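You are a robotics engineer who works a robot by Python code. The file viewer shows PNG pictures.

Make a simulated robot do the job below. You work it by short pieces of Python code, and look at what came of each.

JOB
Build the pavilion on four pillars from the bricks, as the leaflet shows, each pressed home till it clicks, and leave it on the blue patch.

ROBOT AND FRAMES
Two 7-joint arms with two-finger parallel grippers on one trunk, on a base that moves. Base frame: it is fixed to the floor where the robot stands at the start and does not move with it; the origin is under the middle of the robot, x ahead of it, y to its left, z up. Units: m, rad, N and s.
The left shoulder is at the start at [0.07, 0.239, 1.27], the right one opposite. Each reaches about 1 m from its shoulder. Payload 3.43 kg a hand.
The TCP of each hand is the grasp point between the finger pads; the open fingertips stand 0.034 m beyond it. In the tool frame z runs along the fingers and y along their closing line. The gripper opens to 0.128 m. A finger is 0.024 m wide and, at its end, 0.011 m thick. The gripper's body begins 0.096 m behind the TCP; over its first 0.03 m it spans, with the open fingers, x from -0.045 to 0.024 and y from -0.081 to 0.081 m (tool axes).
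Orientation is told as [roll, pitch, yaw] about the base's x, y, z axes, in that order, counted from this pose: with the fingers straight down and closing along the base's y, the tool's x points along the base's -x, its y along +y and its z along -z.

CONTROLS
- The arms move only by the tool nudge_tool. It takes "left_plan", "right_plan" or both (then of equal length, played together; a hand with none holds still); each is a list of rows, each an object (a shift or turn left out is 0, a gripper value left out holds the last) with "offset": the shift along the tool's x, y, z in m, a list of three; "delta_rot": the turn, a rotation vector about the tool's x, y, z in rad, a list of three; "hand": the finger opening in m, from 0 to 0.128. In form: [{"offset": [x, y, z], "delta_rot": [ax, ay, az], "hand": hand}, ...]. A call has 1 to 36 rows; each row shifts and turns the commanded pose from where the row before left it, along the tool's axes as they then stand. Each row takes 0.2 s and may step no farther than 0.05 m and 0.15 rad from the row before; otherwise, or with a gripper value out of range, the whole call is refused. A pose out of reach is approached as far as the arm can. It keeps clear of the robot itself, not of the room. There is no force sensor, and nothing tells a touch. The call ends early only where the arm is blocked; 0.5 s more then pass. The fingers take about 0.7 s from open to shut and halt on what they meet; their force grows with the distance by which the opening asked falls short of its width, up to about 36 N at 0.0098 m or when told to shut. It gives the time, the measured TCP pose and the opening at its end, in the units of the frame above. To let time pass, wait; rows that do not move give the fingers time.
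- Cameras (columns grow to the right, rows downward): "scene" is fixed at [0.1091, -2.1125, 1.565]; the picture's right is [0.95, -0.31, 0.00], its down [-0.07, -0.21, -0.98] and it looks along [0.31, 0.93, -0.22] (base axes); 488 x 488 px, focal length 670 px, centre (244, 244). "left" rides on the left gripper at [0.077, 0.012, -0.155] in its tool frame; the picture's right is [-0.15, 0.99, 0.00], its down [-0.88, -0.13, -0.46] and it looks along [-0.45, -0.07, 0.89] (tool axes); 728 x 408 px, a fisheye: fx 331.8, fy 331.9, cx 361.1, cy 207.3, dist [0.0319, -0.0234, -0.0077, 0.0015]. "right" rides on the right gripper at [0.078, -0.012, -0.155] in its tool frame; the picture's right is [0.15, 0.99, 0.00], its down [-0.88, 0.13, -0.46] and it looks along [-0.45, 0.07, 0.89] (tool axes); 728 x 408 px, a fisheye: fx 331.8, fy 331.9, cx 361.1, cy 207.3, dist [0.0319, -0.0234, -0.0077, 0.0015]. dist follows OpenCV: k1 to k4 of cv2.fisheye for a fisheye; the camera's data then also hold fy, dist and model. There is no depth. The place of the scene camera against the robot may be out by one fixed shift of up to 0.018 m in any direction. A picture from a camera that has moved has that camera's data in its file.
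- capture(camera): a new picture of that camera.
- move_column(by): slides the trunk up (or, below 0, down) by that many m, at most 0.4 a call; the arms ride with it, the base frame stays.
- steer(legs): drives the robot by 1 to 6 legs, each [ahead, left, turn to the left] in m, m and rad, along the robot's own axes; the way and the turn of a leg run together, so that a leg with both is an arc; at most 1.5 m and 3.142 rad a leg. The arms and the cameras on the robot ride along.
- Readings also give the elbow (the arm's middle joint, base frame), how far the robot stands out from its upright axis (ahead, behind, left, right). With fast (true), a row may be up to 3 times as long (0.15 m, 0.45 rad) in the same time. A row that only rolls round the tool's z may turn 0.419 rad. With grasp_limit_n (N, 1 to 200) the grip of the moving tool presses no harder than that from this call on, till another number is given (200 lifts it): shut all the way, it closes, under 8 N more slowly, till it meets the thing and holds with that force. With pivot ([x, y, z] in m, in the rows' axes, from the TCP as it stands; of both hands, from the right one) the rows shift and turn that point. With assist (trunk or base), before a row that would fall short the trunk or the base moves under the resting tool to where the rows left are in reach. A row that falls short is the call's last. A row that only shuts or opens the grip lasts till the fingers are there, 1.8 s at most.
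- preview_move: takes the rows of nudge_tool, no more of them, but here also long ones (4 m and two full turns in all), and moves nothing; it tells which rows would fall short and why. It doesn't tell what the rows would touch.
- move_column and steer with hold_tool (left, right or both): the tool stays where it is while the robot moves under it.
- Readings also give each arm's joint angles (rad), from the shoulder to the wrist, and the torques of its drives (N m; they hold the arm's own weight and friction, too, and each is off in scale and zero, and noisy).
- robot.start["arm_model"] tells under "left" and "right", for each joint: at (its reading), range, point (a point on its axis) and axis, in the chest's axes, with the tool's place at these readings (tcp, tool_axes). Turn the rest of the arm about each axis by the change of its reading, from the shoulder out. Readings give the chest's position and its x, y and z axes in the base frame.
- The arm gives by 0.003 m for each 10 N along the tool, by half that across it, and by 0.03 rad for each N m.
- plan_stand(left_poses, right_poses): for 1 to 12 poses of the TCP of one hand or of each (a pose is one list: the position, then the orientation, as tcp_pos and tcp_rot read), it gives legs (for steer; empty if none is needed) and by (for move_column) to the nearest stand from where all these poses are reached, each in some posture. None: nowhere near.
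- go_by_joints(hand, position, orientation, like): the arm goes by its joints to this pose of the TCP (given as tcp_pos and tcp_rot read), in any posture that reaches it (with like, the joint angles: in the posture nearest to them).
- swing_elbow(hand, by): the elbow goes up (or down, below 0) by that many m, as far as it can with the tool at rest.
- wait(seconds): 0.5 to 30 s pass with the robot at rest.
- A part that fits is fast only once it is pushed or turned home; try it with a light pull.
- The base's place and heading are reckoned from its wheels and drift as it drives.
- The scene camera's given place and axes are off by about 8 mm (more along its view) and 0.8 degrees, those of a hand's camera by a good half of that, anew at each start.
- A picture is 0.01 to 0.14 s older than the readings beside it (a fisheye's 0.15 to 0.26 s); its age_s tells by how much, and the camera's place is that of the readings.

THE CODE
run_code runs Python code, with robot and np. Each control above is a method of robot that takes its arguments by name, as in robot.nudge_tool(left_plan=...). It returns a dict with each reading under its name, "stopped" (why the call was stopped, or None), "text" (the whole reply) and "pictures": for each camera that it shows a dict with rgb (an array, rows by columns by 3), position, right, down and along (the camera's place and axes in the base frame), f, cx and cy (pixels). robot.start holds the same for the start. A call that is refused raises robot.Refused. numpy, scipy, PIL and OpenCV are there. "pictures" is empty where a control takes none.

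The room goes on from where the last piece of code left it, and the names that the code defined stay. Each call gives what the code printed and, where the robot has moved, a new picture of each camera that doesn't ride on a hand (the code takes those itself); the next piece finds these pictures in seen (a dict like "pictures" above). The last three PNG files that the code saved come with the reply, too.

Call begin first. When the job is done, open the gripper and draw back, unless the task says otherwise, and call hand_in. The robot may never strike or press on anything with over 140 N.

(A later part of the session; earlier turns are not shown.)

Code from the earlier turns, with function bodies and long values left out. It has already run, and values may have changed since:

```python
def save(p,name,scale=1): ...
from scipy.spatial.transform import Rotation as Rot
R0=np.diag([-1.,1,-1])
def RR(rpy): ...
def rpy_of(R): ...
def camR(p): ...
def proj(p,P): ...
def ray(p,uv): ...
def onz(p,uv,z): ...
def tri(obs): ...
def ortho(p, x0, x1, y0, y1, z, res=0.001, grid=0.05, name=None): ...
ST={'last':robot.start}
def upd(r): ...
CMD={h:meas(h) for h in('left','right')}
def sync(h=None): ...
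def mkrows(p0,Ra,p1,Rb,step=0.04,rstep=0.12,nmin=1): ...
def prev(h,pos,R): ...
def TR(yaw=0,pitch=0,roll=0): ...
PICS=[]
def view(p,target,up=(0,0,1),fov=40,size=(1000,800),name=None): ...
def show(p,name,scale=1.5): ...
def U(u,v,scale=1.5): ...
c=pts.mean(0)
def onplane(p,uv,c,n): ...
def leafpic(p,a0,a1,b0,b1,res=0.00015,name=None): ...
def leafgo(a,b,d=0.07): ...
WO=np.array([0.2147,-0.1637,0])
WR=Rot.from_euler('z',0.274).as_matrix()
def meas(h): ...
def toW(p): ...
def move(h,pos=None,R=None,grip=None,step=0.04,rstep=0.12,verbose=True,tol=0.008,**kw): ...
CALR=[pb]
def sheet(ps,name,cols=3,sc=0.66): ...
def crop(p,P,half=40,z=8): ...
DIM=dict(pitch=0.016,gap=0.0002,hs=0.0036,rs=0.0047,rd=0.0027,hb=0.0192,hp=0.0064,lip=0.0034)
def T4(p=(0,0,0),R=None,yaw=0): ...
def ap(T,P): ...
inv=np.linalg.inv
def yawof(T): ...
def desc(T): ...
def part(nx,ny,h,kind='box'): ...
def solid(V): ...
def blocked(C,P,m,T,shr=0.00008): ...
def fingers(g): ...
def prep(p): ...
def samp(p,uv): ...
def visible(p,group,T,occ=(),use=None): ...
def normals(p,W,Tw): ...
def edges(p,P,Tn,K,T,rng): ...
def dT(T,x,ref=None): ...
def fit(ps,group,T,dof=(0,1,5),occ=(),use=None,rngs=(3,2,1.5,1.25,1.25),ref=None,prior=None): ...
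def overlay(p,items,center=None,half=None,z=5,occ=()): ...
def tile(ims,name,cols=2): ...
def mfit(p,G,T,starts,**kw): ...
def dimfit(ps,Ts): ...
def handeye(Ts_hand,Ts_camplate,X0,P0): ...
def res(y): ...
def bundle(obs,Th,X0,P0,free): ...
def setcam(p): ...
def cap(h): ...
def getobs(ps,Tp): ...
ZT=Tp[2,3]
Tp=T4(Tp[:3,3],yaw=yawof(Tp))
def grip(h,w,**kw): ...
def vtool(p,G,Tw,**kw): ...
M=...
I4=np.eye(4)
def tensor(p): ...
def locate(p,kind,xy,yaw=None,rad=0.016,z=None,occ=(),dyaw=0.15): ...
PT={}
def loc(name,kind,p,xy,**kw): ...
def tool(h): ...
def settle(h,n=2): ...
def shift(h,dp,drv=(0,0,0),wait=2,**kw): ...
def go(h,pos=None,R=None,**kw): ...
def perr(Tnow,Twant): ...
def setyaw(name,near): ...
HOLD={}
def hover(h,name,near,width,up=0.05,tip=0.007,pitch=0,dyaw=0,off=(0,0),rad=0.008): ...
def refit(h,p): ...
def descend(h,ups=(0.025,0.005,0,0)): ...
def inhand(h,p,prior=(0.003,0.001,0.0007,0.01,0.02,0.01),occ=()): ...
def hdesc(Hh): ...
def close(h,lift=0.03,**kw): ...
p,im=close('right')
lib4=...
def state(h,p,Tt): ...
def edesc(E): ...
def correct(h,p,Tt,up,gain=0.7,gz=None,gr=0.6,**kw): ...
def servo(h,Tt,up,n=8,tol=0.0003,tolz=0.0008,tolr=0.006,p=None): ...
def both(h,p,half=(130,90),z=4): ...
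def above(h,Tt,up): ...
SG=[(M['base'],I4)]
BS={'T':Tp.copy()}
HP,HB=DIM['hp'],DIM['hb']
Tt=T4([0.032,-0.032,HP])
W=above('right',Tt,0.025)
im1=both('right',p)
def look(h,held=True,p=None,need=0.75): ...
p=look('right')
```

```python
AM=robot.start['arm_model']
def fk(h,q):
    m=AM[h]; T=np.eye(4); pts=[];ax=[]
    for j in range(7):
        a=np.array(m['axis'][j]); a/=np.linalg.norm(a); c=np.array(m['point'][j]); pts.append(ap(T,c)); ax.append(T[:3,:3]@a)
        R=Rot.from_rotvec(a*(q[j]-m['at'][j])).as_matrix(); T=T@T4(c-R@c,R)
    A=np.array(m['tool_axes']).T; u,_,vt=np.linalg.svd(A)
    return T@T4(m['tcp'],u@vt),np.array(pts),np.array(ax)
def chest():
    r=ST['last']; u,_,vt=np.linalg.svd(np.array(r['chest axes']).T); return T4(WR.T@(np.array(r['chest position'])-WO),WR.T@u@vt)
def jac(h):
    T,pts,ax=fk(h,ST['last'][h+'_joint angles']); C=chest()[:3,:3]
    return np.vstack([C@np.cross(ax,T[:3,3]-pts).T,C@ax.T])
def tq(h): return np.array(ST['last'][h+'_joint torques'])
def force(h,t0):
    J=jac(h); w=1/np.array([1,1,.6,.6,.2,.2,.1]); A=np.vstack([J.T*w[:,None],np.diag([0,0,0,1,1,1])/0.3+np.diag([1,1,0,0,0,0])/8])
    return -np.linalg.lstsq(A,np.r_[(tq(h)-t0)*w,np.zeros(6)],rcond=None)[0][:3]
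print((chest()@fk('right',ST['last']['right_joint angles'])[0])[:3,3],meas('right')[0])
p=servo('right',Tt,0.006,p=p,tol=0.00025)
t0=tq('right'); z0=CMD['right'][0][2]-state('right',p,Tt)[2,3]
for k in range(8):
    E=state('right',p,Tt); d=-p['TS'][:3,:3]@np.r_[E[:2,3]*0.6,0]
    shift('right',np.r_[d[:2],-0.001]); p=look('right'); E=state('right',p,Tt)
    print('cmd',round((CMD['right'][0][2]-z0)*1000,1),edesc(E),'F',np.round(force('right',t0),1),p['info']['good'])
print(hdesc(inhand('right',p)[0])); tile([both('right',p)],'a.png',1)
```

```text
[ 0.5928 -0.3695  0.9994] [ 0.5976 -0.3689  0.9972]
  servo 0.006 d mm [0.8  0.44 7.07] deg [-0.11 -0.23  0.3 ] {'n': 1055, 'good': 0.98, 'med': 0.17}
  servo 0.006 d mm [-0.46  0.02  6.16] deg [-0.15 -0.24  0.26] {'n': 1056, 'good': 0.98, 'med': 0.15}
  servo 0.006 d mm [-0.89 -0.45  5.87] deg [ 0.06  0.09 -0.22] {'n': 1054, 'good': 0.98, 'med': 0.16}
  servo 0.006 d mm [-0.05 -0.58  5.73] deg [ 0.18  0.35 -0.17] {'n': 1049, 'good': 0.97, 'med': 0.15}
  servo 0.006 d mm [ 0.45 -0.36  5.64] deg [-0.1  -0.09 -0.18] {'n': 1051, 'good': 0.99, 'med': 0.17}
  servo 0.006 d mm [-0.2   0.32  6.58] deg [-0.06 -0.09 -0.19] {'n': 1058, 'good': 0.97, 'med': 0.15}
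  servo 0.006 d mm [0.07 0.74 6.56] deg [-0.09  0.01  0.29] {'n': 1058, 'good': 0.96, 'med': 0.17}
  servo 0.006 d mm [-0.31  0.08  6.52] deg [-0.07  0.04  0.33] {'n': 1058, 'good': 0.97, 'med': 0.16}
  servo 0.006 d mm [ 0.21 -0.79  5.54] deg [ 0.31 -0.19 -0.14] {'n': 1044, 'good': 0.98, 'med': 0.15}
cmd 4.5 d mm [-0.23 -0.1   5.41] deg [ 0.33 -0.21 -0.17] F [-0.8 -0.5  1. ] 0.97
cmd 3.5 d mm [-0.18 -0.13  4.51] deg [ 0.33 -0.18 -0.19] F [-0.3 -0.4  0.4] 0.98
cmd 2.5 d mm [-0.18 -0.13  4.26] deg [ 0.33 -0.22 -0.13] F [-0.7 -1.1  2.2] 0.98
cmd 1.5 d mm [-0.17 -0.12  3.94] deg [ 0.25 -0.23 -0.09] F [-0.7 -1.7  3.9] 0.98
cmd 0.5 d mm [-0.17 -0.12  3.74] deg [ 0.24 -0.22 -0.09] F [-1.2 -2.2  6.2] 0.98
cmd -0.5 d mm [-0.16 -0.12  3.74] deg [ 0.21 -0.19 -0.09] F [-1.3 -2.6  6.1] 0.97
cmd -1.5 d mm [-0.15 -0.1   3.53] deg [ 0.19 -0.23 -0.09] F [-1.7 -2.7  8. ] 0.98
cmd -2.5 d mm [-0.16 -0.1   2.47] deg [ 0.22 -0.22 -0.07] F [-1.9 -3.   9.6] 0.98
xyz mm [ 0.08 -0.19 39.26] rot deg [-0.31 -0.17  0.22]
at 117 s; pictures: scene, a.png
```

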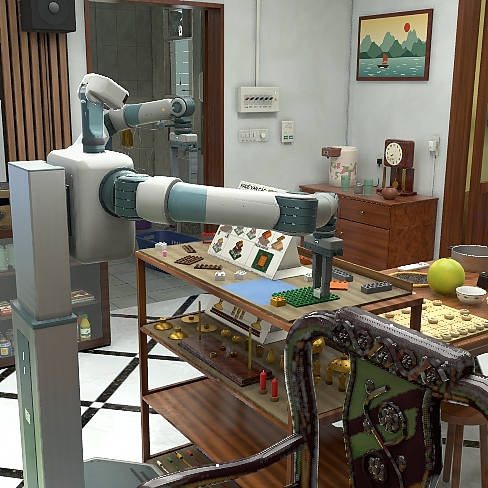

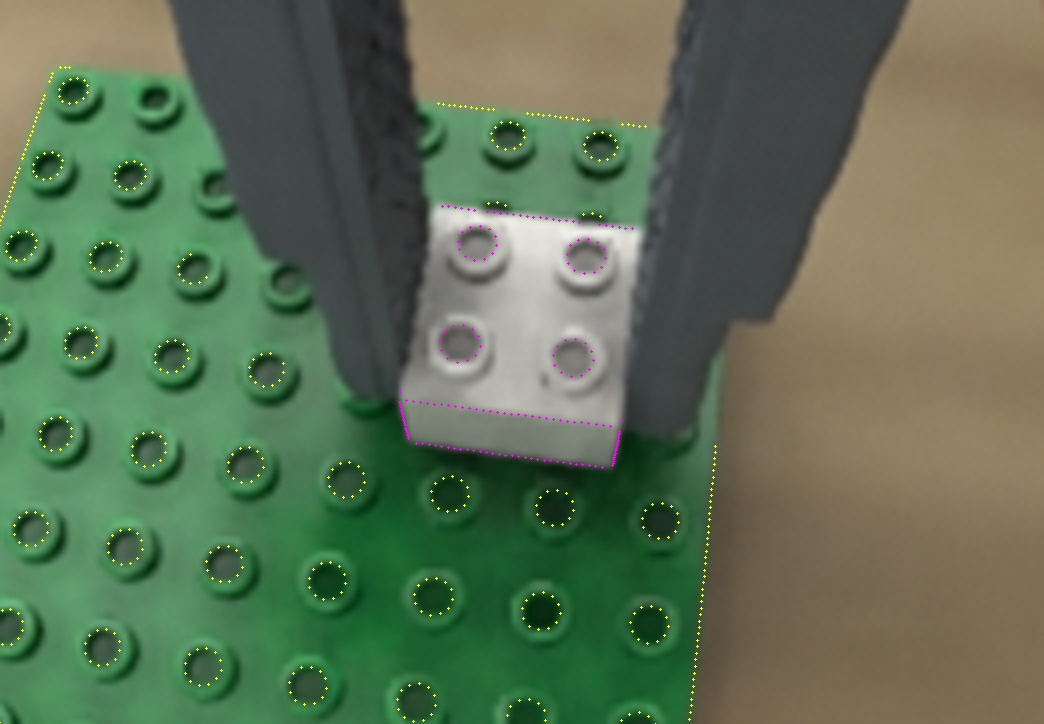

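```python
for k in range(9):
    shift('right',[0,0,-0.001]); p=look('right'); E=state('right',p,Tt); F=force('right',t0)
    print('cmd',round((CMD['right'][0][2]-z0)*1000,1),edesc(E),'F',np.round(F,1),p['info']['good'],hdesc(inhand('right',p)[0]))
    if F[2]>25: break
tile([both('right',p)],'a.png',1)
```

```text
cmd -3.5 d mm [-0.15 -0.08  1.02] deg [ 0.22 -0.19 -0.06] F [-1.4 -2.6  8.2] 0.98 xyz mm [ 0.05 -0.18 39.29] rot deg [-0.34 -0.21  0.28]
cmd -4.5 d mm [-0.16 -0.1   0.72] deg [ 0.19 -0.22 -0.07] F [-1.4 -3.4 10.1] 0.97 xyz mm [ 0.05 -0.17 39.25] rot deg [-0.34 -0.25  0.25]
cmd -5.5 d mm [-0.17 -0.11  0.72] deg [ 0.18 -0.25 -0.09] F [-1.4 -3.1 10.2] 0.98 xyz mm [ 0.04 -0.18 39.26] rot deg [-0.33 -0.28  0.18]
cmd -6.5 d mm [-0.16 -0.09  0.66] deg [ 0.21 -0.25 -0.07] F [-1.6 -4.  11.9] 0.97 xyz mm [ 0.04 -0.2  39.26] rot deg [-0.32 -0.27  0.25]
cmd -7.5 d mm [-0.17 -0.1   0.71] deg [ 0.17 -0.24 -0.08] F [-2.  -4.  14.6] 0.97 xyz mm [ 0.03 -0.21 39.24] rot deg [-0.31 -0.33  0.25]
cmd -8.5 d mm [-0.17 -0.1   0.69] deg [ 0.19 -0.26 -0.09] F [-2.1 -4.4 15.7] 0.98 xyz mm [ 0.04 -0.2  39.24] rot deg [-0.31 -0.28  0.23]
cmd -9.5 d mm [-0.16 -0.09  0.69] deg [ 0.18 -0.28 -0.09] F [-2.4 -5.1 19.9] 0.98 xyz mm [ 0.06 -0.19 39.19] rot deg [-0.33 -0.33  0.26]
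cmd -10.5 d mm [-0.16 -0.09  0.67] deg [ 0.19 -0.27 -0.08] F [-3.  -5.7 21.7] 0.98 xyz mm [ 0.03 -0.18 39.27] rot deg [-0.33 -0.29  0.25]
cmd -11.5 d mm [-0.16 -0.09  0.66] deg [ 0.18 -0.28 -0.09] F [-3.4 -5.7 23.7] 0.98 xyz mm [ 0.05 -0.2  39.25] rot deg [-0.31 -0.27  0.26]
at 123 s; pictures: scene, a.png
```

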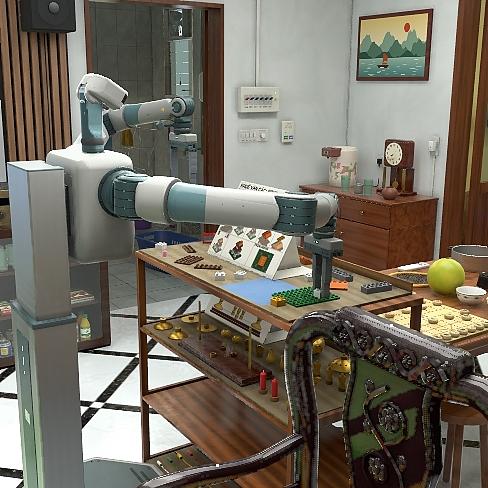

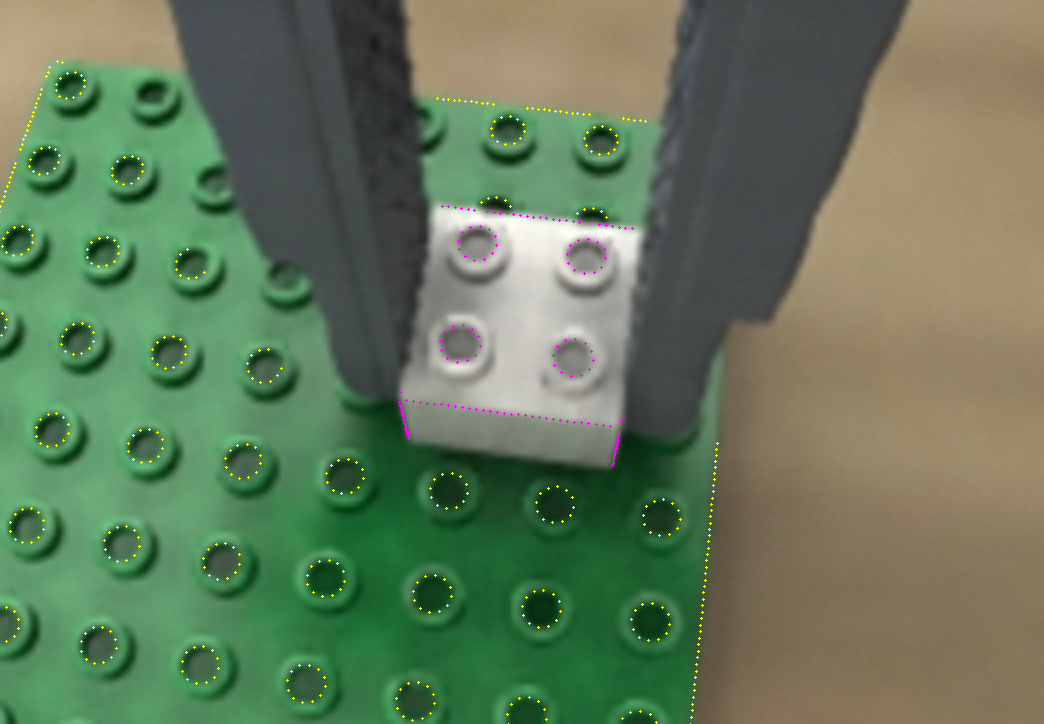

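```python
shift('right',[0,0,z0+0.0005-CMD['right'][0][2]],step=0.004); p=look('right'); print(edesc(state('right',p,Tt)),np.round(force('right',t0),1),desc(p['TS']))
for k in range(2):
    shift('right',[0,0,0.002]); p=look('right'); print(edesc(state('right',p,Tt)),np.round(force('right',t0),1),desc(p['TS']),p['info'])
# blue patch corners
q=CALR[14]; ortho(q,0.36,0.66,-0.40,-0.06,ZT,res=0.0004,grid=0.02,name='a.png')
```

```text
d mm [-0.16 -0.12  0.69] deg [ 0.2  -0.28 -0.08] [ 0.4 -0.1 -0.5] xyz mm [ 566.16 -337.27  944.11] rpy deg [ 0.08  0.09 -1.27]
d mm [-0.16 -0.13  0.67] deg [ 0.21 -0.25 -0.08] [ 0.2 -0.6 -0.9] xyz mm [ 567.13 -336.01  946.37] rpy deg [ 0.08  0.12 -1.28] {'n': 1036, 'good': 0.98, 'med': 0.15}
d mm [-0.16 -0.12  0.67] deg [ 0.19 -0.26 -0.08] [ 0.1 -0.2 -1.1] xyz mm [ 566.32 -337.01  948.36] rpy deg [ 0.14  0.07 -1.21] {'n': 1036, 'good': 0.98, 'med': 0.14}
at 126 s; pictures: scene, a.png
```

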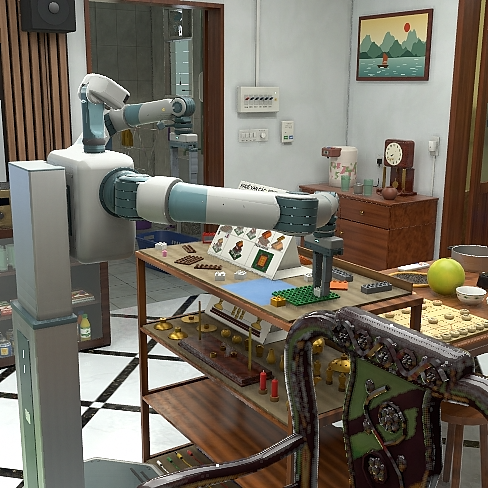

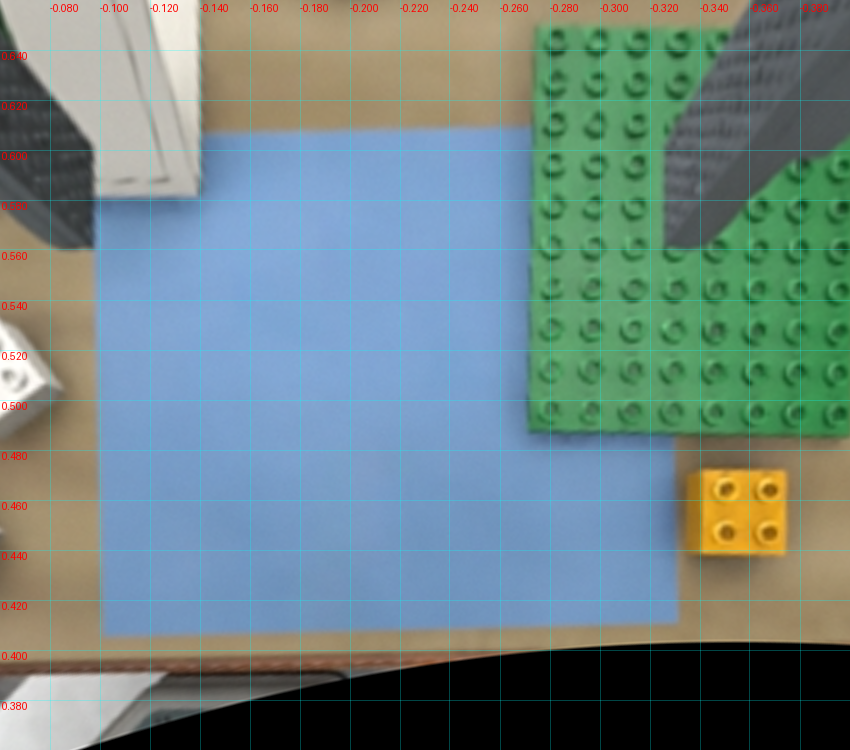

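```python
Prel=inv(p['Ttool'])@p['TS']
def plate_to(x,y,z,yaw):
    W=T4([x,y,z],yaw=yaw)@inv(Prel); go('right',W[:3,3],W[:3,:3],step=0.012); BS['T']=T4([x,y,z],yaw=yaw); p=look('right'); print(desc(p['TS']),p['info'],edesc(state('right',p,Tt))); return p
p=plate_to(0.563,-0.234,ZT+0.004,0.0)
p=plate_to(0.506,-0.231,ZT+0.004,0.015)
p=plate_to(0.506,-0.231,ZT-0.001,0.015)
grip('right',0.042); settle('right'); shift('right',[0,0,0.04])
SG.append((M['b22'],Tt)); PT.pop('w4')
p=look('right',held=False); print(desc(p['TS']),p['info']); show(p,'r.png')
```

```text
xyz mm [ 562.15 -235.81  948.17] rpy deg [-0.06  0.18 -0.24] {'n': 1036, 'good': 0.98, 'med': 0.15} d mm [-0.19 -0.09  0.66] deg [ 0.2  -0.29 -0.09]
xyz mm [ 505.66 -233.75  947.49] rpy deg [-0.02  0.02  0.66] {'n': 1036, 'good': 0.97, 'med': 0.16} d mm [-0.16 -0.07  0.62] deg [ 0.19 -0.24 -0.07]
xyz mm [ 507.09 -232.82  943.2 ] rpy deg [-0.15  0.01  0.6 ] {'n': 1033, 'good': 0.97, 'med': 0.16} d mm [-0.14 -0.07  0.57] deg [ 0.26 -0.27 -0.05]
xyz mm [ 505.43 -232.43  945.26] rpy deg [-0.04  0.05  0.72] {'n': 1413, 'good': 0.98, 'med': 0.16}
at 135 s; pictures: scene, r.png
```

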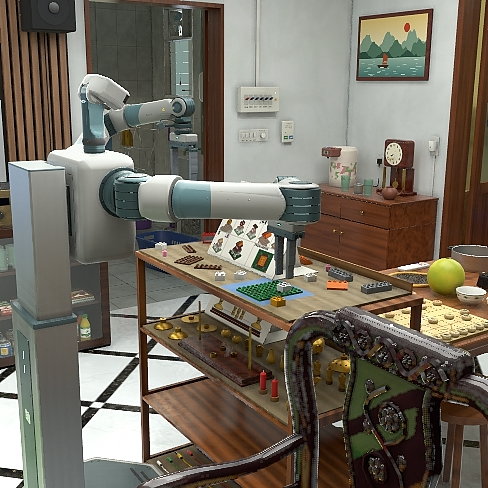

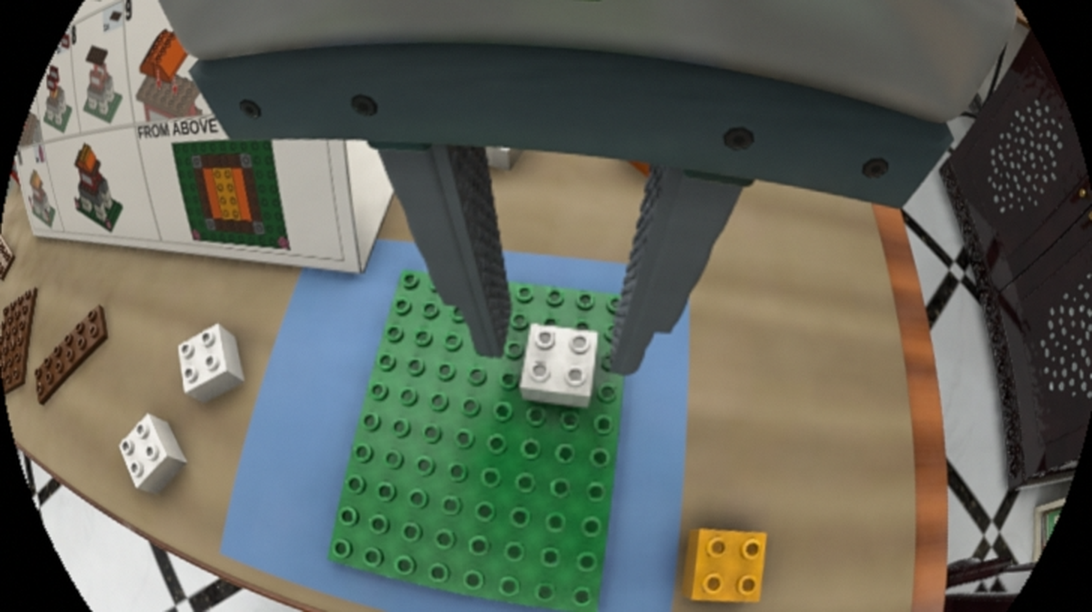

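```python
def partcheck(p,idx,dof=(2,)):
    m,t=SG[idx]; occ=[(mm,p['TS']@tt) for j,(mm,tt) in enumerate(SG) if j!=idx and tt[2,3]>=t[2,3]-1e-6]
    T,i=fit(p,[(m,I4)],p['TS']@t,dof=dof,occ=occ,ref=p['TS'][:3,:3],rngs=(2,1.5,1.25,1.25)); return inv(p['TS']@t)@T,i
print([ (edesc(a),b) for a,b in [partcheck(p,1),partcheck(p,1,(0,1,2,5))]])
go('right',[0.48,-0.264,1.01],TR(0,-0.8),grip=0.128)
p=look('right',held=False); print(desc(p['TS']),p['info'])
print([ (edesc(a),b) for a,b in [partcheck(p,1),partcheck(p,1,(0,1,2,5))]])
c=ap(p['TS'],[0.032,-0.032,0.012])
tile([overlay(p,[(SG,p['TS'],(255,0,255))],center=c,half=(70,45),z=8),crop(p,c,45,8)],'a.png',1); show(p,'r.png')
```

```text
[('d mm [0.   0.   0.07] deg [-0.  0.  0.]', {'n': 234, 'good': 0.98, 'med': 0.2}), ('d mm [-0.27 -0.07  0.85] deg [-0.   -0.   -0.24]', {'n': 234, 'good': 0.98, 'med': 0.2})]
STOPPED/SHORT None
t: 136.6
left_tcp_pos: [0.6107, 0.2601, 1.2461]
left_tcp_rot: [-0.003, -0.001, 0.273]
left_grip_width: 0.128
left_joint angles: [2.135, 0.953, -1.71, 1.986, -1.145, 1.728, -2.105]
left_joint torques: [15.75, -8.06, 9.34, -4.22, 0.06, 0.02, 0.0]
left_elbow: [0.3466, 0.4647, 1.4154]
right_tcp_pos: [0.7694, -0.2845, 1.0176]
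right_tcp_rot: [0.002, -0.556, 0.278]
right_grip_width: 0.1274
right_joint angles: [1.473, 1.063, -1.676, 2.519, -2.311, 1.454, -1.62]
right_joint torques: [13.34, 3.51, 7.66, 2.28, -0.63, 0.05, -0.03]
right_elbow: [0.6741, -0.6568, 1.2484]
right hand out of reach, approached as far as the arm can: row 6 (row 6: joint 4 at its end (1 is at the shoulder); short by 0.009 m and 0.105 rad)
right joints allow a turn about the tool's z of: [5.061, -1.745]
trunk travel left (down, up): [-0.755, 0.185]
robot x, y, heading: [0.2147, -0.1637, 0.286]
stands out: [0.554, 0.299, 0.645, 0.669]
chest position: [0.2168, -0.1648, 1.2741]
chest axes: [[0.9605, 0.2783, -0.0035], [-0.2783, 0.9605, 0.0], [0.0033, 0.001, 1.0]]
Traceback (most recent call last):
  File "code32", line 6, in <module>
    go('right',[0.48,-0.264,1.01],TR(0,-0.8),grip=0.128)
    ~~^^^^^^^^^^^^^^^^^^^^^^^^^^^^^^^^^^^^^^^^^^^^^^^^^^
  File "code13", line 16, in move
    print('STOPPED/SHORT',r['stopped']); print(r['text']); sync(h); raise RuntimeError('stopped')
                                                                    ^^^^^^^^^^^^^^^^^^^^^^^^^^^^^
RuntimeError: stopped
at 137 s; pictures: scene
```

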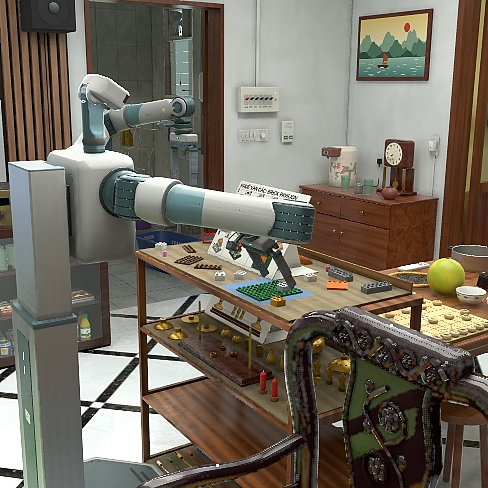

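```python
def go(h,pos=None,R=None,**kw):
    kw.setdefault('verbose',False); kw.setdefault('tol',0.02); r=move(h,pos,R,**kw)
    if 'out of reach' in r['text']: print(r['text']); sync(h); raise RuntimeError('short')
    r=settle(h); want=CMD[h]
    for _ in range(2):
        dp,dr=perr(T4(*meas(h)),T4(*want))
        if np.linalg.norm(dp)<0.003 and np.linalg.norm(dr)<0.012: break
        print('  (corrected',np.round(dp*1000,1),np.round(dr,3),')'); sync(h); move(h,*want,verbose=False); r=settle(h)
    return r
settle('right'); sync('right')
p=look('right',held=False); print(desc(p['TS']),p['info'])
print([ (edesc(a),b) for a,b in [partcheck(p,1),partcheck(p,1,(0,1,2,5))]])
c=ap(p['TS'],[0.032,-0.032,0.012])
tile([overlay(p,[(SG,p['TS'],(255,0,255))],center=c,half=(45,45),z=8),crop(p,c,45,8)],'a.png',2)
go('right',[0.52,-0.25,1.05],TR(0,0))
```

```text
xyz mm [ 506.54 -232.31  943.45] rpy deg [-0.11  0.13  0.64] {'n': 1560, 'good': 0.88, 'med': 0.26}
[('d mm [0.   0.   0.26] deg [ 0. -0. -0.]', {'n': 213, 'good': 0.77, 'med': 0.27}), ('d mm [-1.36 -0.14  1.26] deg [-0.   -0.   -0.32]', {'n': 214, 'good': 0.79, 'med': 0.25})]
at 139 s; pictures: scene, a.png
```

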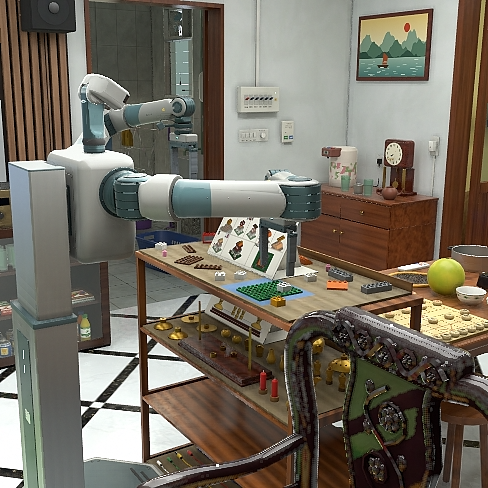

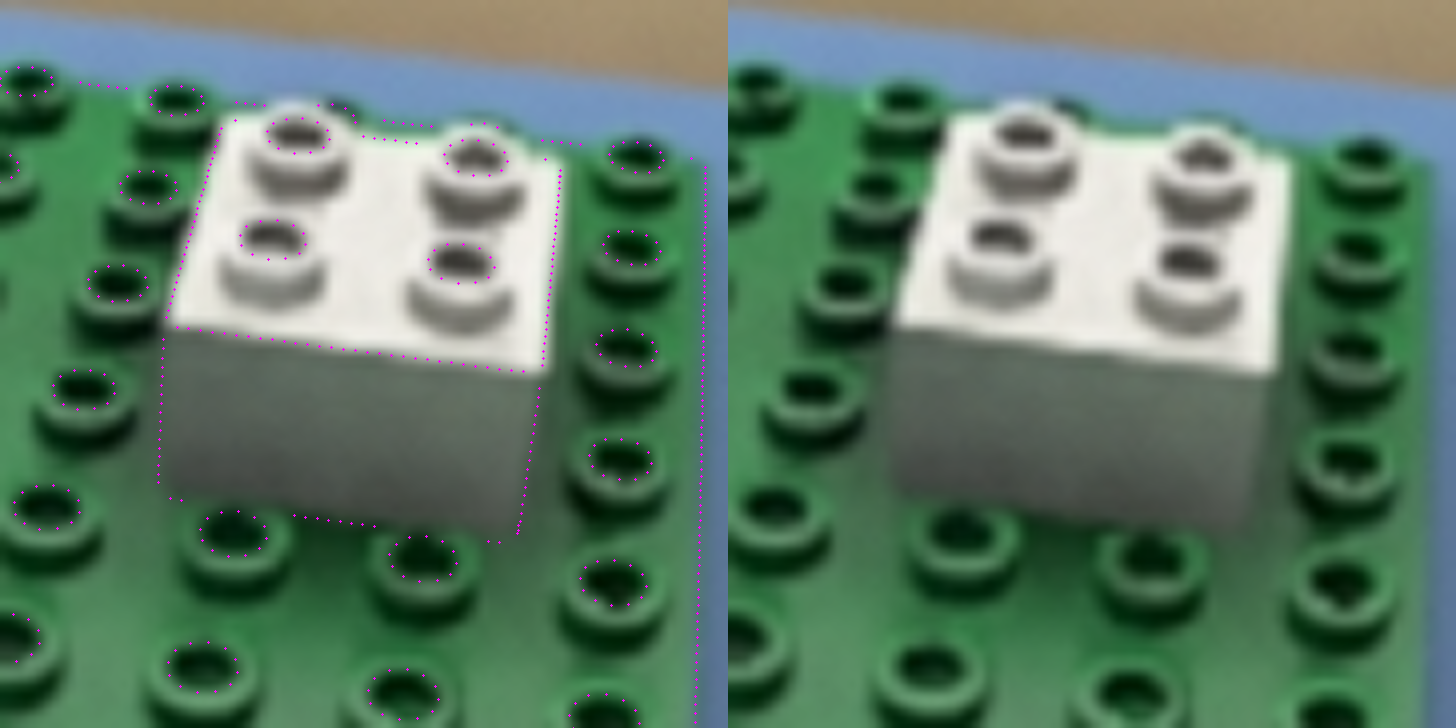

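```python
lib5=r'''
def descend(h,first=0.02):
    H=HOLD[h]; W=PT[H['name']][1]@H['Gr']; go(h,W[:3,3]+[0,0,first],W[:3,:3],step=0.02)
    p=cap(h); N,i=refit(h,p)
    for it,up in enumerate((0.004,0,0,0,0)):
        W=N@H['Gr']; W[2,3]+=up; dp,dr=perr(p['Ttool'],W)
        if it>1 and np.abs(dp).max()<0.0009: break
        if i['good']<0.5: raise RuntimeError('bad part fit %s'%i)
        shift(h,dp*(0.9 if it==0 else 0.7),dr*0.5); p=cap(h); N,i=refit(h,p)
    dp,dr=perr(p['Ttool'],N@H['Gr']); print('  down err mm',np.round(dp*1000,1),np.round(np.degrees(dr),1),i)
    return p
def align(h,Tt,up=0.0062,n=12,tol=0.00035,p=None,tolr=0.007):
    for it in range(n+1):
        if p is None or it: p=look(h)
        E=state(h,p,Tt); e=E[:3,3]-[0,0,up]; rv=Rot.from_matrix(E[:3,:3]).as_rotvec()
        if HOLD[h]['kind']=='round': rv[2]=0
        if p['info']['good']<0.55: print(p['info']); raise RuntimeError('bad fit')
        if (np.abs(e[:2]).max()<tol and abs(e[2])<0.001 and np.abs(rv).max()<tolr) or it==n: break
        correct(h,p,Tt,up,gain=0.55,gz=0.8 if abs(e[2])>0.002 else 0.5,gr=0.5 if np.abs(rv).max()>0.004 else 0.0)
    print('  aligned',it,edesc(E),p['info']); return p
def engage(h,Tt,p):
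    H=HOLD[h]; H['t0']=tq(h); H['z0']=CMD[h][0][2]-state(h,p,Tt)[2,3]
    for k in range(5):
        E=state(h,p,Tt); d=-p['TS'][:3,:3]@np.r_[E[:2,3]*0.4,0]
        shift(h,np.r_[d[:2],-0.0015]); p=look(h); E=state(h,p,Tt); F=force(h,H['t0'])
        print('  cmd',round((CMD[h][0][2]-H['z0'])*1000,1),edesc(E),'F',np.round(F,1),p['info']['good'])
        if F[2]>3.5 or CMD[h][0][2]-H['z0']<0.001: break
    return p,np.abs(E[:2,3]).max()<0.0007
def press(h,Tt,fmax=26,step=0.002,deep=0.024):
    H=HOLD[h]
    while CMD[h][0][2]-H['z0']>-deep:
        shift(h,[0,0,-step]); p=look(h); Hn,i=inhand(h,p); E=inv(p['TS']@Tt)@p['Ttool']@Hn; F=force(h,H['t0'])
        print('  cmd',round((CMD[h][0][2]-H['z0'])*1000,1),edesc(E),'F',np.round(F,1),p['info']['good'],'slip',np.round((Hn[:3,3]-H['H'][:3,3])*1000,1),i['good'])
        if F[2]>fmax: break
    return p,E
def unload(h,Tt,pull=0.003):
    H=HOLD[h]; shift(h,[0,0,H['z0']+0.0005-CMD[h][0][2]],step=0.004); p=look(h); E0=state(h,p,Tt); print('  unloaded',edesc(E0),'plate z',round(p['TS'][2,3],4))
    if pull:
        shift(h,[0,0,pull]); p=look(h); E=state(h,p,Tt); print('  pulled  ',edesc(E),'plate z',round(p['TS'][2,3],4),np.round(force(h,H['t0']),1))
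        shift(h,[0,0,-pull-0.0005])
    return p
def release(h,Tt,extra=0.008,up=0.04):
    H=HOLD[h]; grip(h,min(0.128,ST['last'][h+'_grip_width']+extra)); settle(h); shift(h,[0,0,up],step=0.01)
    SG.append((M[H['kind']],Tt)); PT.pop(H['name'],None); HOLD.pop(h)
    p=look(h,held=False); E,i=partcheck(p,len(SG)-1); print('  placed dz mm',round(E[2,3]*1000,2),i,desc(p['TS']),p['info']); return p
def carry(h,Tt,safe=None,up=0.02):
    W=above(h,Tt,up); z=max(W[2,3],CMD[h][0][2]) if safe is None else safe
    if z>CMD[h][0][2]+0.002: move(h,np.r_[CMD[h][0][:2],z],verbose=False)
    move(h,np.r_[W[:2,3],z],W[:3,:3],verbose=False); go(h,W[:3,3],W[:3,:3],step=0.02)
    p=look(h); Hn,i=inhand(h,p); print('  carried',hdesc(Hn),i,edesc(state(h,p,Tt)),p['info']); return p
'''
open('lib5.py','w').write(lib5); exec(lib5)
go('right',[0.47,-0.10,1.05],TR(-0.5))
p,im0=hover('right','w2',-0.6,0.052,tip=0.008)
p=descend('right'); p,im=close('right',lift=0.04); tile([im0,im],'a.png',2)
```

```text
(corrected [ 0.1 -1.5  2.8] [-0.005  0.002  0.004] )
w2 xyz mm [443.83 -41.64 943.85] rpy deg [  0.     0.   -35.25] {'n': 234, 'good': 0.95, 'med': 0.17}
  down err mm [-0.9 -0.1 -0.5] [ 0.2 -0.  -0. ] {'n': 231, 'good': 0.95, 'med': 0.21}
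  shut 0.0305 xyz mm [ 2.63 -0.72 43.69] rot deg [ 0.14  0.13 -2.46] {'n': 186, 'good': 0.18, 'med': 0.39}
  lifted 0.0305 xyz mm [ 2.79 -0.63 43.68] rot deg [ 0.13  0.03 -2.42] {'n': 182, 'good': 0.19, 'med': 0.3}
at 151 s; pictures: scene, a.png
```

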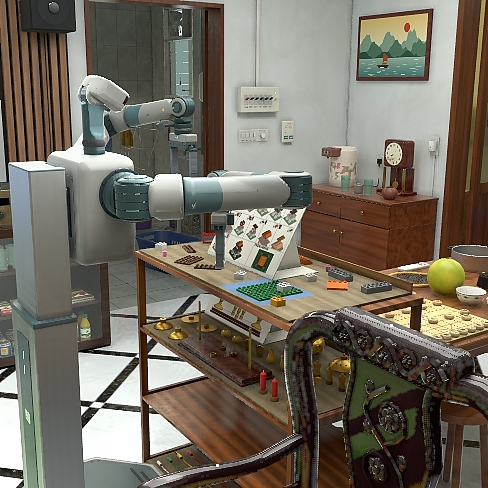

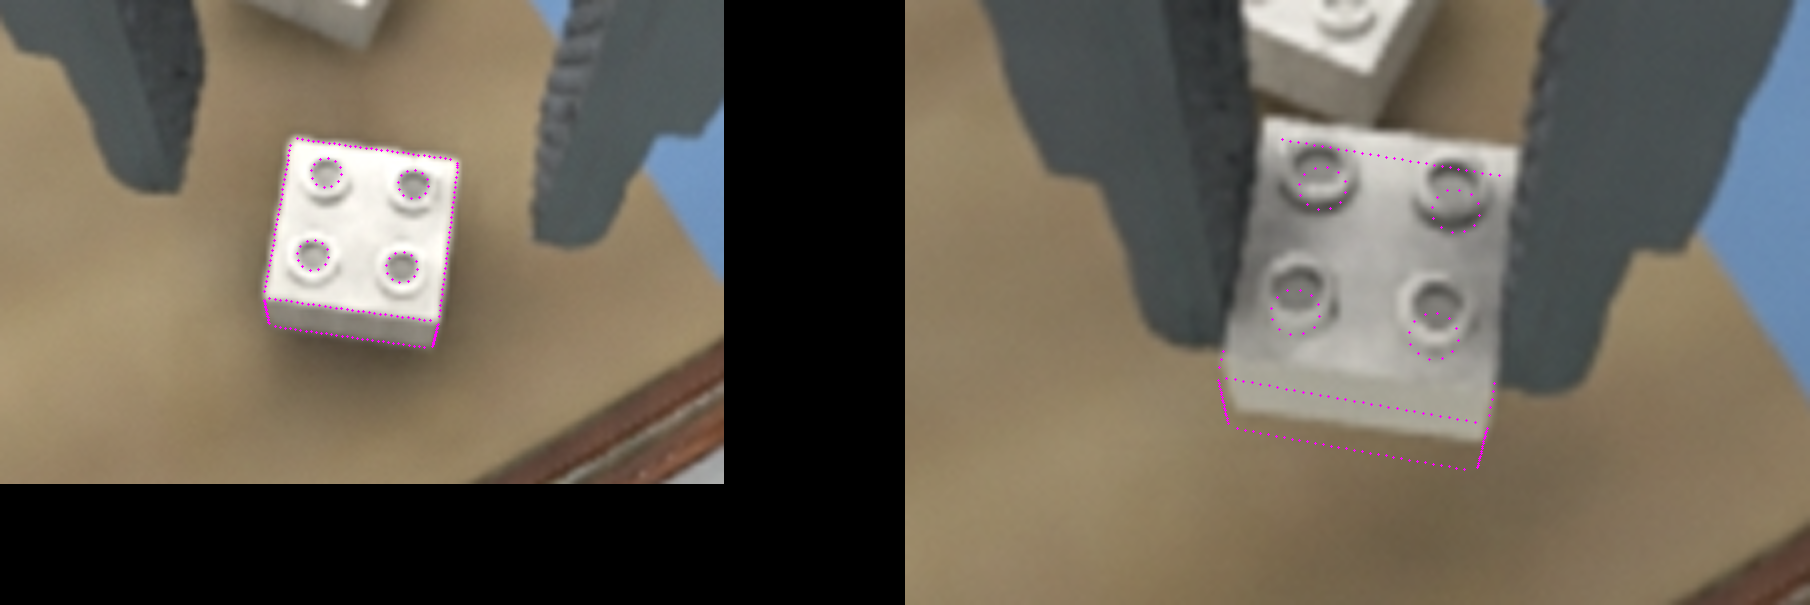

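```python
lib6=r'''
HN={'right':(-0.0002,np.radians([-0.3,-0.2,0.25]))}
def hinit(h,p,rx=0.004):
    H=HOLD[h]; H0=inv(H['Gr']); y0,r0=HN.get(h,(0,np.zeros(3)))
    H0[:3,:3]=R0@Rot.from_euler('xyz',r0).as_matrix()@R0@H0[:3,:3]; H0[1,3]+=y0; best=None
    for dx in sorted(np.arange(-rx,rx+1e-6,0.001),key=abs):
        H['H']=H0.copy(); H['H'][0,3]+=dx
        Hn,i=inhand(h,p,prior=(0.01,0.001,0.0015,0.005,0.01,0.01))
        if best is None or i['good']>best[1]['good']: best=(Hn,i)
        if i['good']>0.85: break
    H['H']=best[0]; return best[1]
def hview(h,p,half=(90,60),z=5): return overlay(p,[([(M[HOLD[h]['kind']],I4)],p['Ttool']@HOLD[h]['H'],(255,0,255))],z=z,half=half)
def close(h,lift=0.04,half=(90,60),**kw):
    H=HOLD[h]; grip(h,0,**kw); w=settle(h)[h+'_grip_width']; p=cap(h); i=hinit(h,p); print('  shut',w,hdesc(H['H']),i,'z over mat',round(((p['Ttool']@H['H'])[2,3]-ZT)*1000,1))
    shift(h,[0,0,lift]); p=cap(h); i=hinit(h,p); H['pic']=p; print('  lifted',p['grip'],hdesc(H['H']),i)
    return p,hview(h,p,half)
def refit(h,p):
    H=HOLD[h]; k,T=PT[H['name']]
    N,i=fit(p,[(M[k],I4)],T,dof=(0,1) if k=='round' else (0,1,5))
    if i['good']<0.75:
        N2,i2=locate(p,k,T[:2,3],yaw=yawof(T),rad=0.004,z=T[2,3],dyaw=0)
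        if i2['good']>i['good']: N,i=N2,i2
    PT[H['name']]=(k,N); return N,i
'''
open('lib6.py','w').write(lib6); exec(lib6)
print(hinit('right',p),hdesc(HOLD['right']['H'])); im=hview('right',p)
Tt=T4([0.032,0.032,HP])
p=carry('right',Tt,safe=1.04,up=0.028); print(hinit('right',p),hdesc(HOLD['right']['H']))
p=align('right',Tt,p=p); tile([im,both('right',p)],'a.png',1)
```

```text
{'n': 172, 'good': 0.91, 'med': 0.18} xyz mm [-0.22 -0.29 42.68] rot deg [-0.28 -0.09  0.18]
  carried xyz mm [-0.2  -0.28 42.76] rot deg [-0.25  0.28  0.17] {'n': 170, 'good': 0.95, 'med': 0.23} d mm [-0.68 -0.12 29.25] deg [ 0.26  0.13 -0.03] {'n': 1285, 'good': 0.95, 'med': 0.17}
{'n': 171, 'good': 0.94, 'med': 0.24} xyz mm [-0.21 -0.29 42.6 ] rot deg [-0.28  0.02  0.2 ]
  aligned 3 d mm [0.22 0.09 5.41] deg [-0.08 -0.14 -0.  ] {'n': 1178, 'good': 0.95, 'med': 0.18}
at 158 s; pictures: scene, a.png
```

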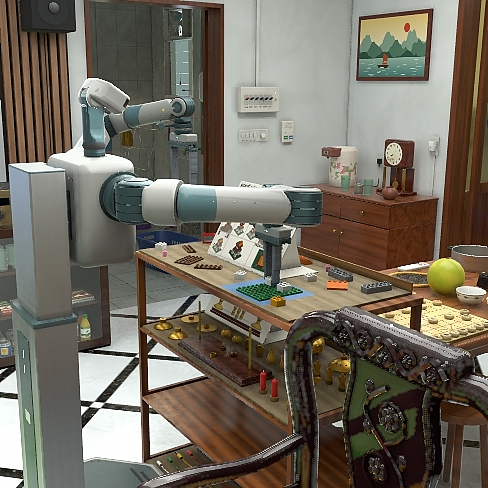

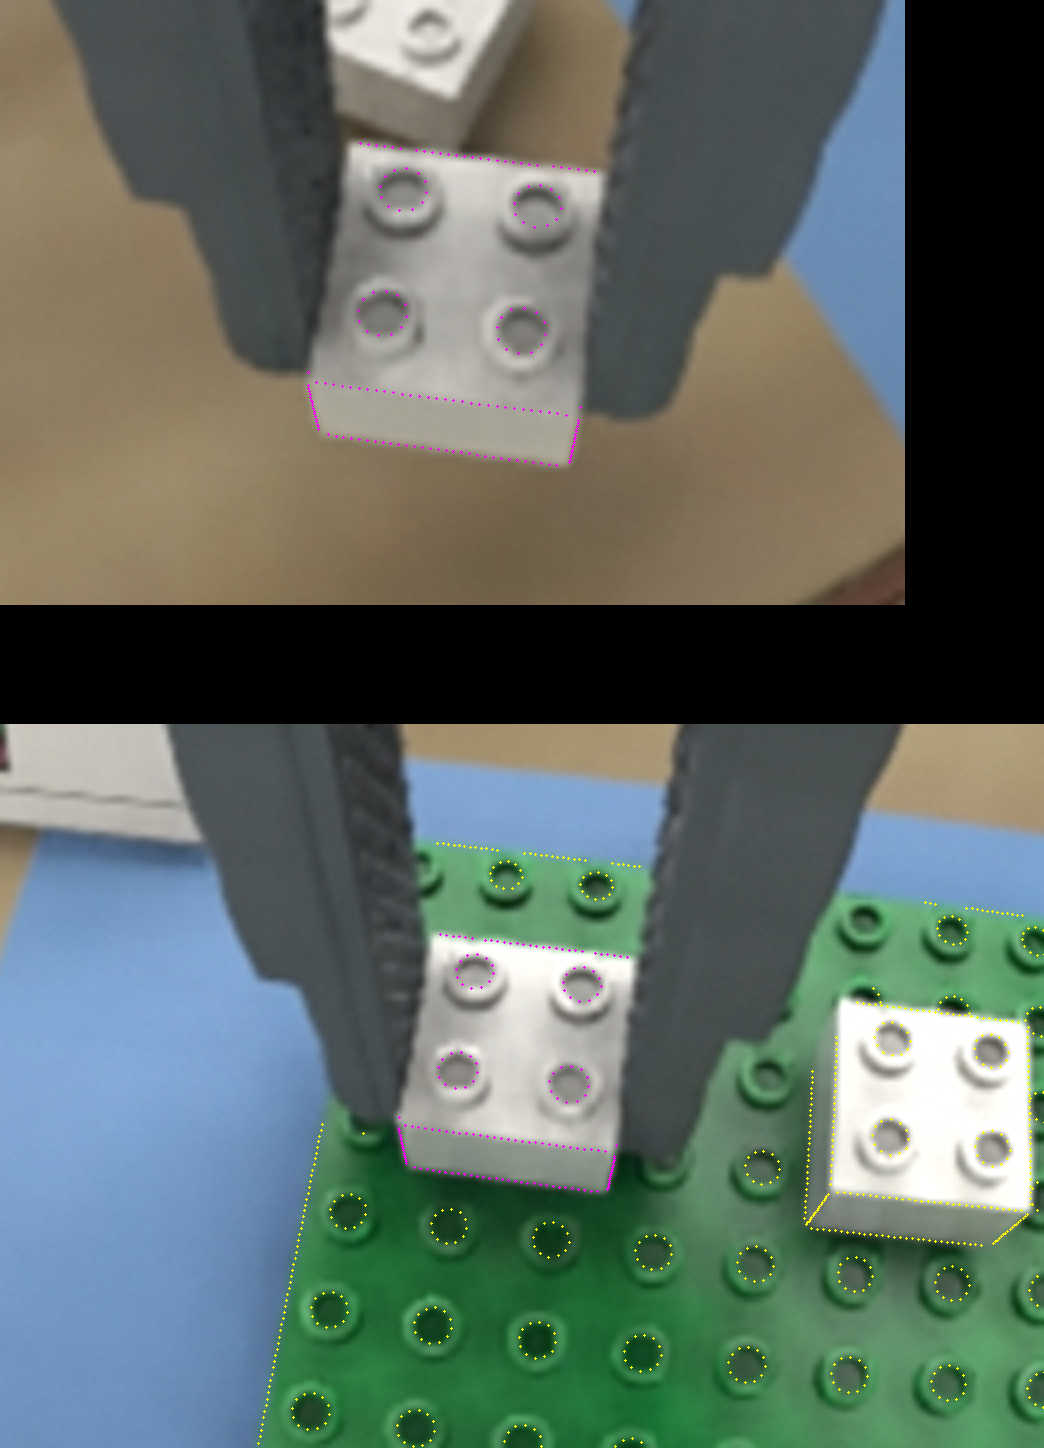

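```python
p,ok=engage('right',Tt,p)
if ok:
    p,E=press('right',Tt,fmax=22); p=unload('right',Tt)
tile([both('right',p)],'a.png',1)
```

```text
cmd 3.9 d mm [-0.02  0.17  4.6 ] deg [-0.08 -0.1   0.01] F [ 0.3 -0.2  2.6] 0.95
  cmd 2.4 d mm [-0.16 -0.17  4.02] deg [-0.09 -0.17 -0.1 ] F [ 1.3 -0.7  4. ] 0.96
  cmd 0.4 d mm [-0.25 -0.16  3.78] deg [-0.07  0.05 -0.12] F [ 0.7 -1.1  8.9] 0.95 slip [0.1 0.  0. ] 0.98
  cmd -1.6 d mm [-0.2  -0.14  3.24] deg [-0.08  0.18 -0.08] F [-2.1 -0.3 11. ] 0.95 slip [0.1 0.  0.1] 0.98
  cmd -3.6 d mm [-0.23 -0.16  0.7 ] deg [-0.06  0.03 -0.11] F [ 0.2 -1.3 10.4] 0.95 slip [0.1 0.  0. ] 0.98
  cmd -5.6 d mm [-0.21 -0.15  0.69] deg [-0.05  0.04 -0.11] F [-2.3 -0.6 13.7] 0.95 slip [0.1 0.  0. ] 0.99
  cmd -7.6 d mm [-0.17 -0.15  0.65] deg [-0.05 -0.03 -0.13] F [-2.4 -0.9 17.5] 0.95 slip [0.  0.  0.1] 0.98
  cmd -9.6 d mm [-0.19 -0.16  0.68] deg [-0.05 -0.1  -0.1 ] F [-3.1 -1.2 22.3] 0.96 slip [ 0. -0.  0.] 0.98
  unloaded d mm [-0.15 -0.17  0.72] deg [-0.1  -0.16 -0.09] plate z 0.9433
  pulled   d mm [-0.15 -0.16  0.74] deg [-0.07 -0.14 -0.09] plate z 0.9461 [ 0.7  0.5 -0.7]
at 166 s; pictures: scene, a.png
```

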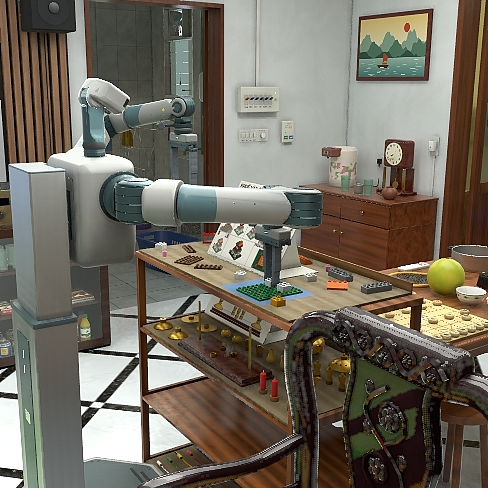

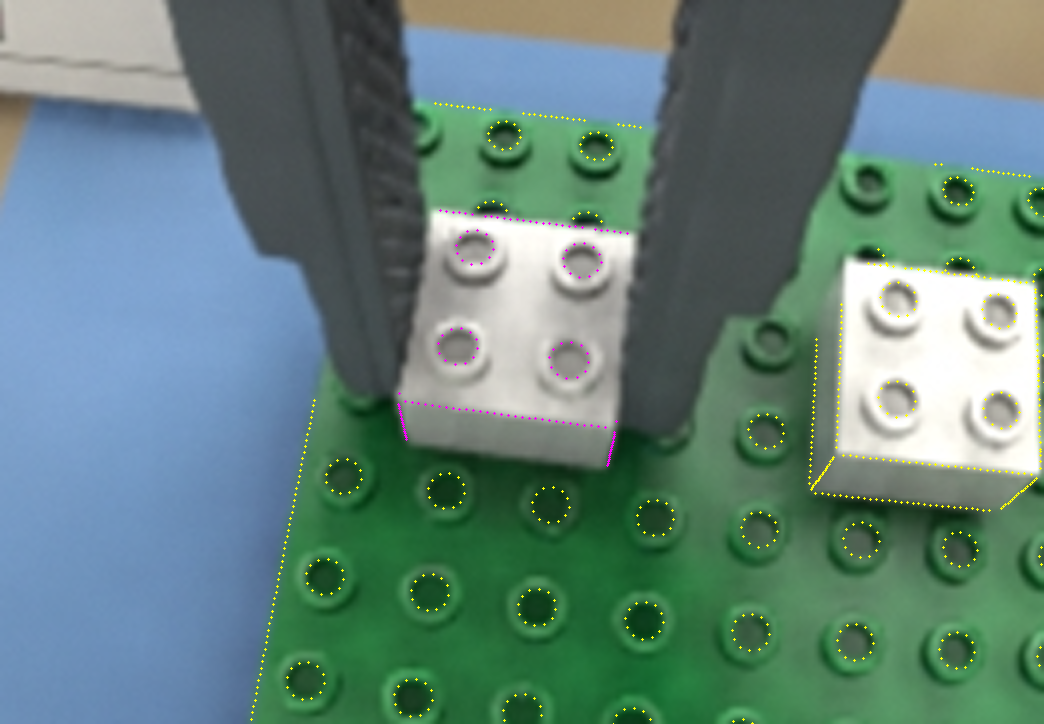

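```python
p=release('right',Tt)
go('right',[0.49,-0.10,1.05],TR(-0.9))
p,im0=hover('right','w1',-0.9,0.052,tip=0.008)
p=descend('right'); p,im=close('right')
Tt=T4([-0.032,0.032,HP])
p=carry('right',Tt,safe=1.04,up=0.028); print(hinit('right',p),hdesc(HOLD['right']['H']))
p=align('right',Tt,p=p); tile([im,both('right',p)],'a.png',1)
```

```text
placed dz mm 0.2 {'n': 234, 'good': 0.97, 'med': 0.17} xyz mm [ 506.74 -233.11  947.29] rpy deg [-0.05  0.03  0.78] {'n': 1556, 'good': 0.94, 'med': 0.17}
w1 xyz mm [508.6  -65.32 943.85] rpy deg [  0.     0.   -52.85] {'n': 233, 'good': 0.94, 'med': 0.2}
  down err mm [ 0.   0.3 -0.8] [-0.3  0.  -0. ] {'n': 234, 'good': 0.89, 'med': 0.29}
  shut 0.0305 xyz mm [-0.84 -0.24 42.83] rot deg [-0.29 -0.18  0.17] {'n': 170, 'good': 0.96, 'med': 0.19} z over mat 0.8
  lifted 0.0305 xyz mm [-0.82 -0.21 42.85] rot deg [-0.3  -0.17  0.18] {'n': 170, 'good': 0.85, 'med': 0.2}
  (corrected [-1.4  2.6 -1.8] [ 0.003 -0.001 -0.   ] )
  carried xyz mm [-0.88 -0.27 42.86] rot deg [-0.26 -0.12  0.14] {'n': 170, 'good': 0.89, 'med': 0.22} d mm [-0.12 -0.13 27.53] deg [-0.03  0.24  0.11] {'n': 1228, 'good': 0.89, 'med': 0.21}
{'n': 171, 'good': 0.88, 'med': 0.22} xyz mm [-0.75 -0.29 42.53] rot deg [-0.29 -0.15  0.17]
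  aligned 6 d mm [0.08 0.21 6.19] deg [ 0.14 -0.26 -0.02] {'n': 1092, 'good': 0.92, 'med': 0.2}
at 189 s; pictures: scene, a.png
```

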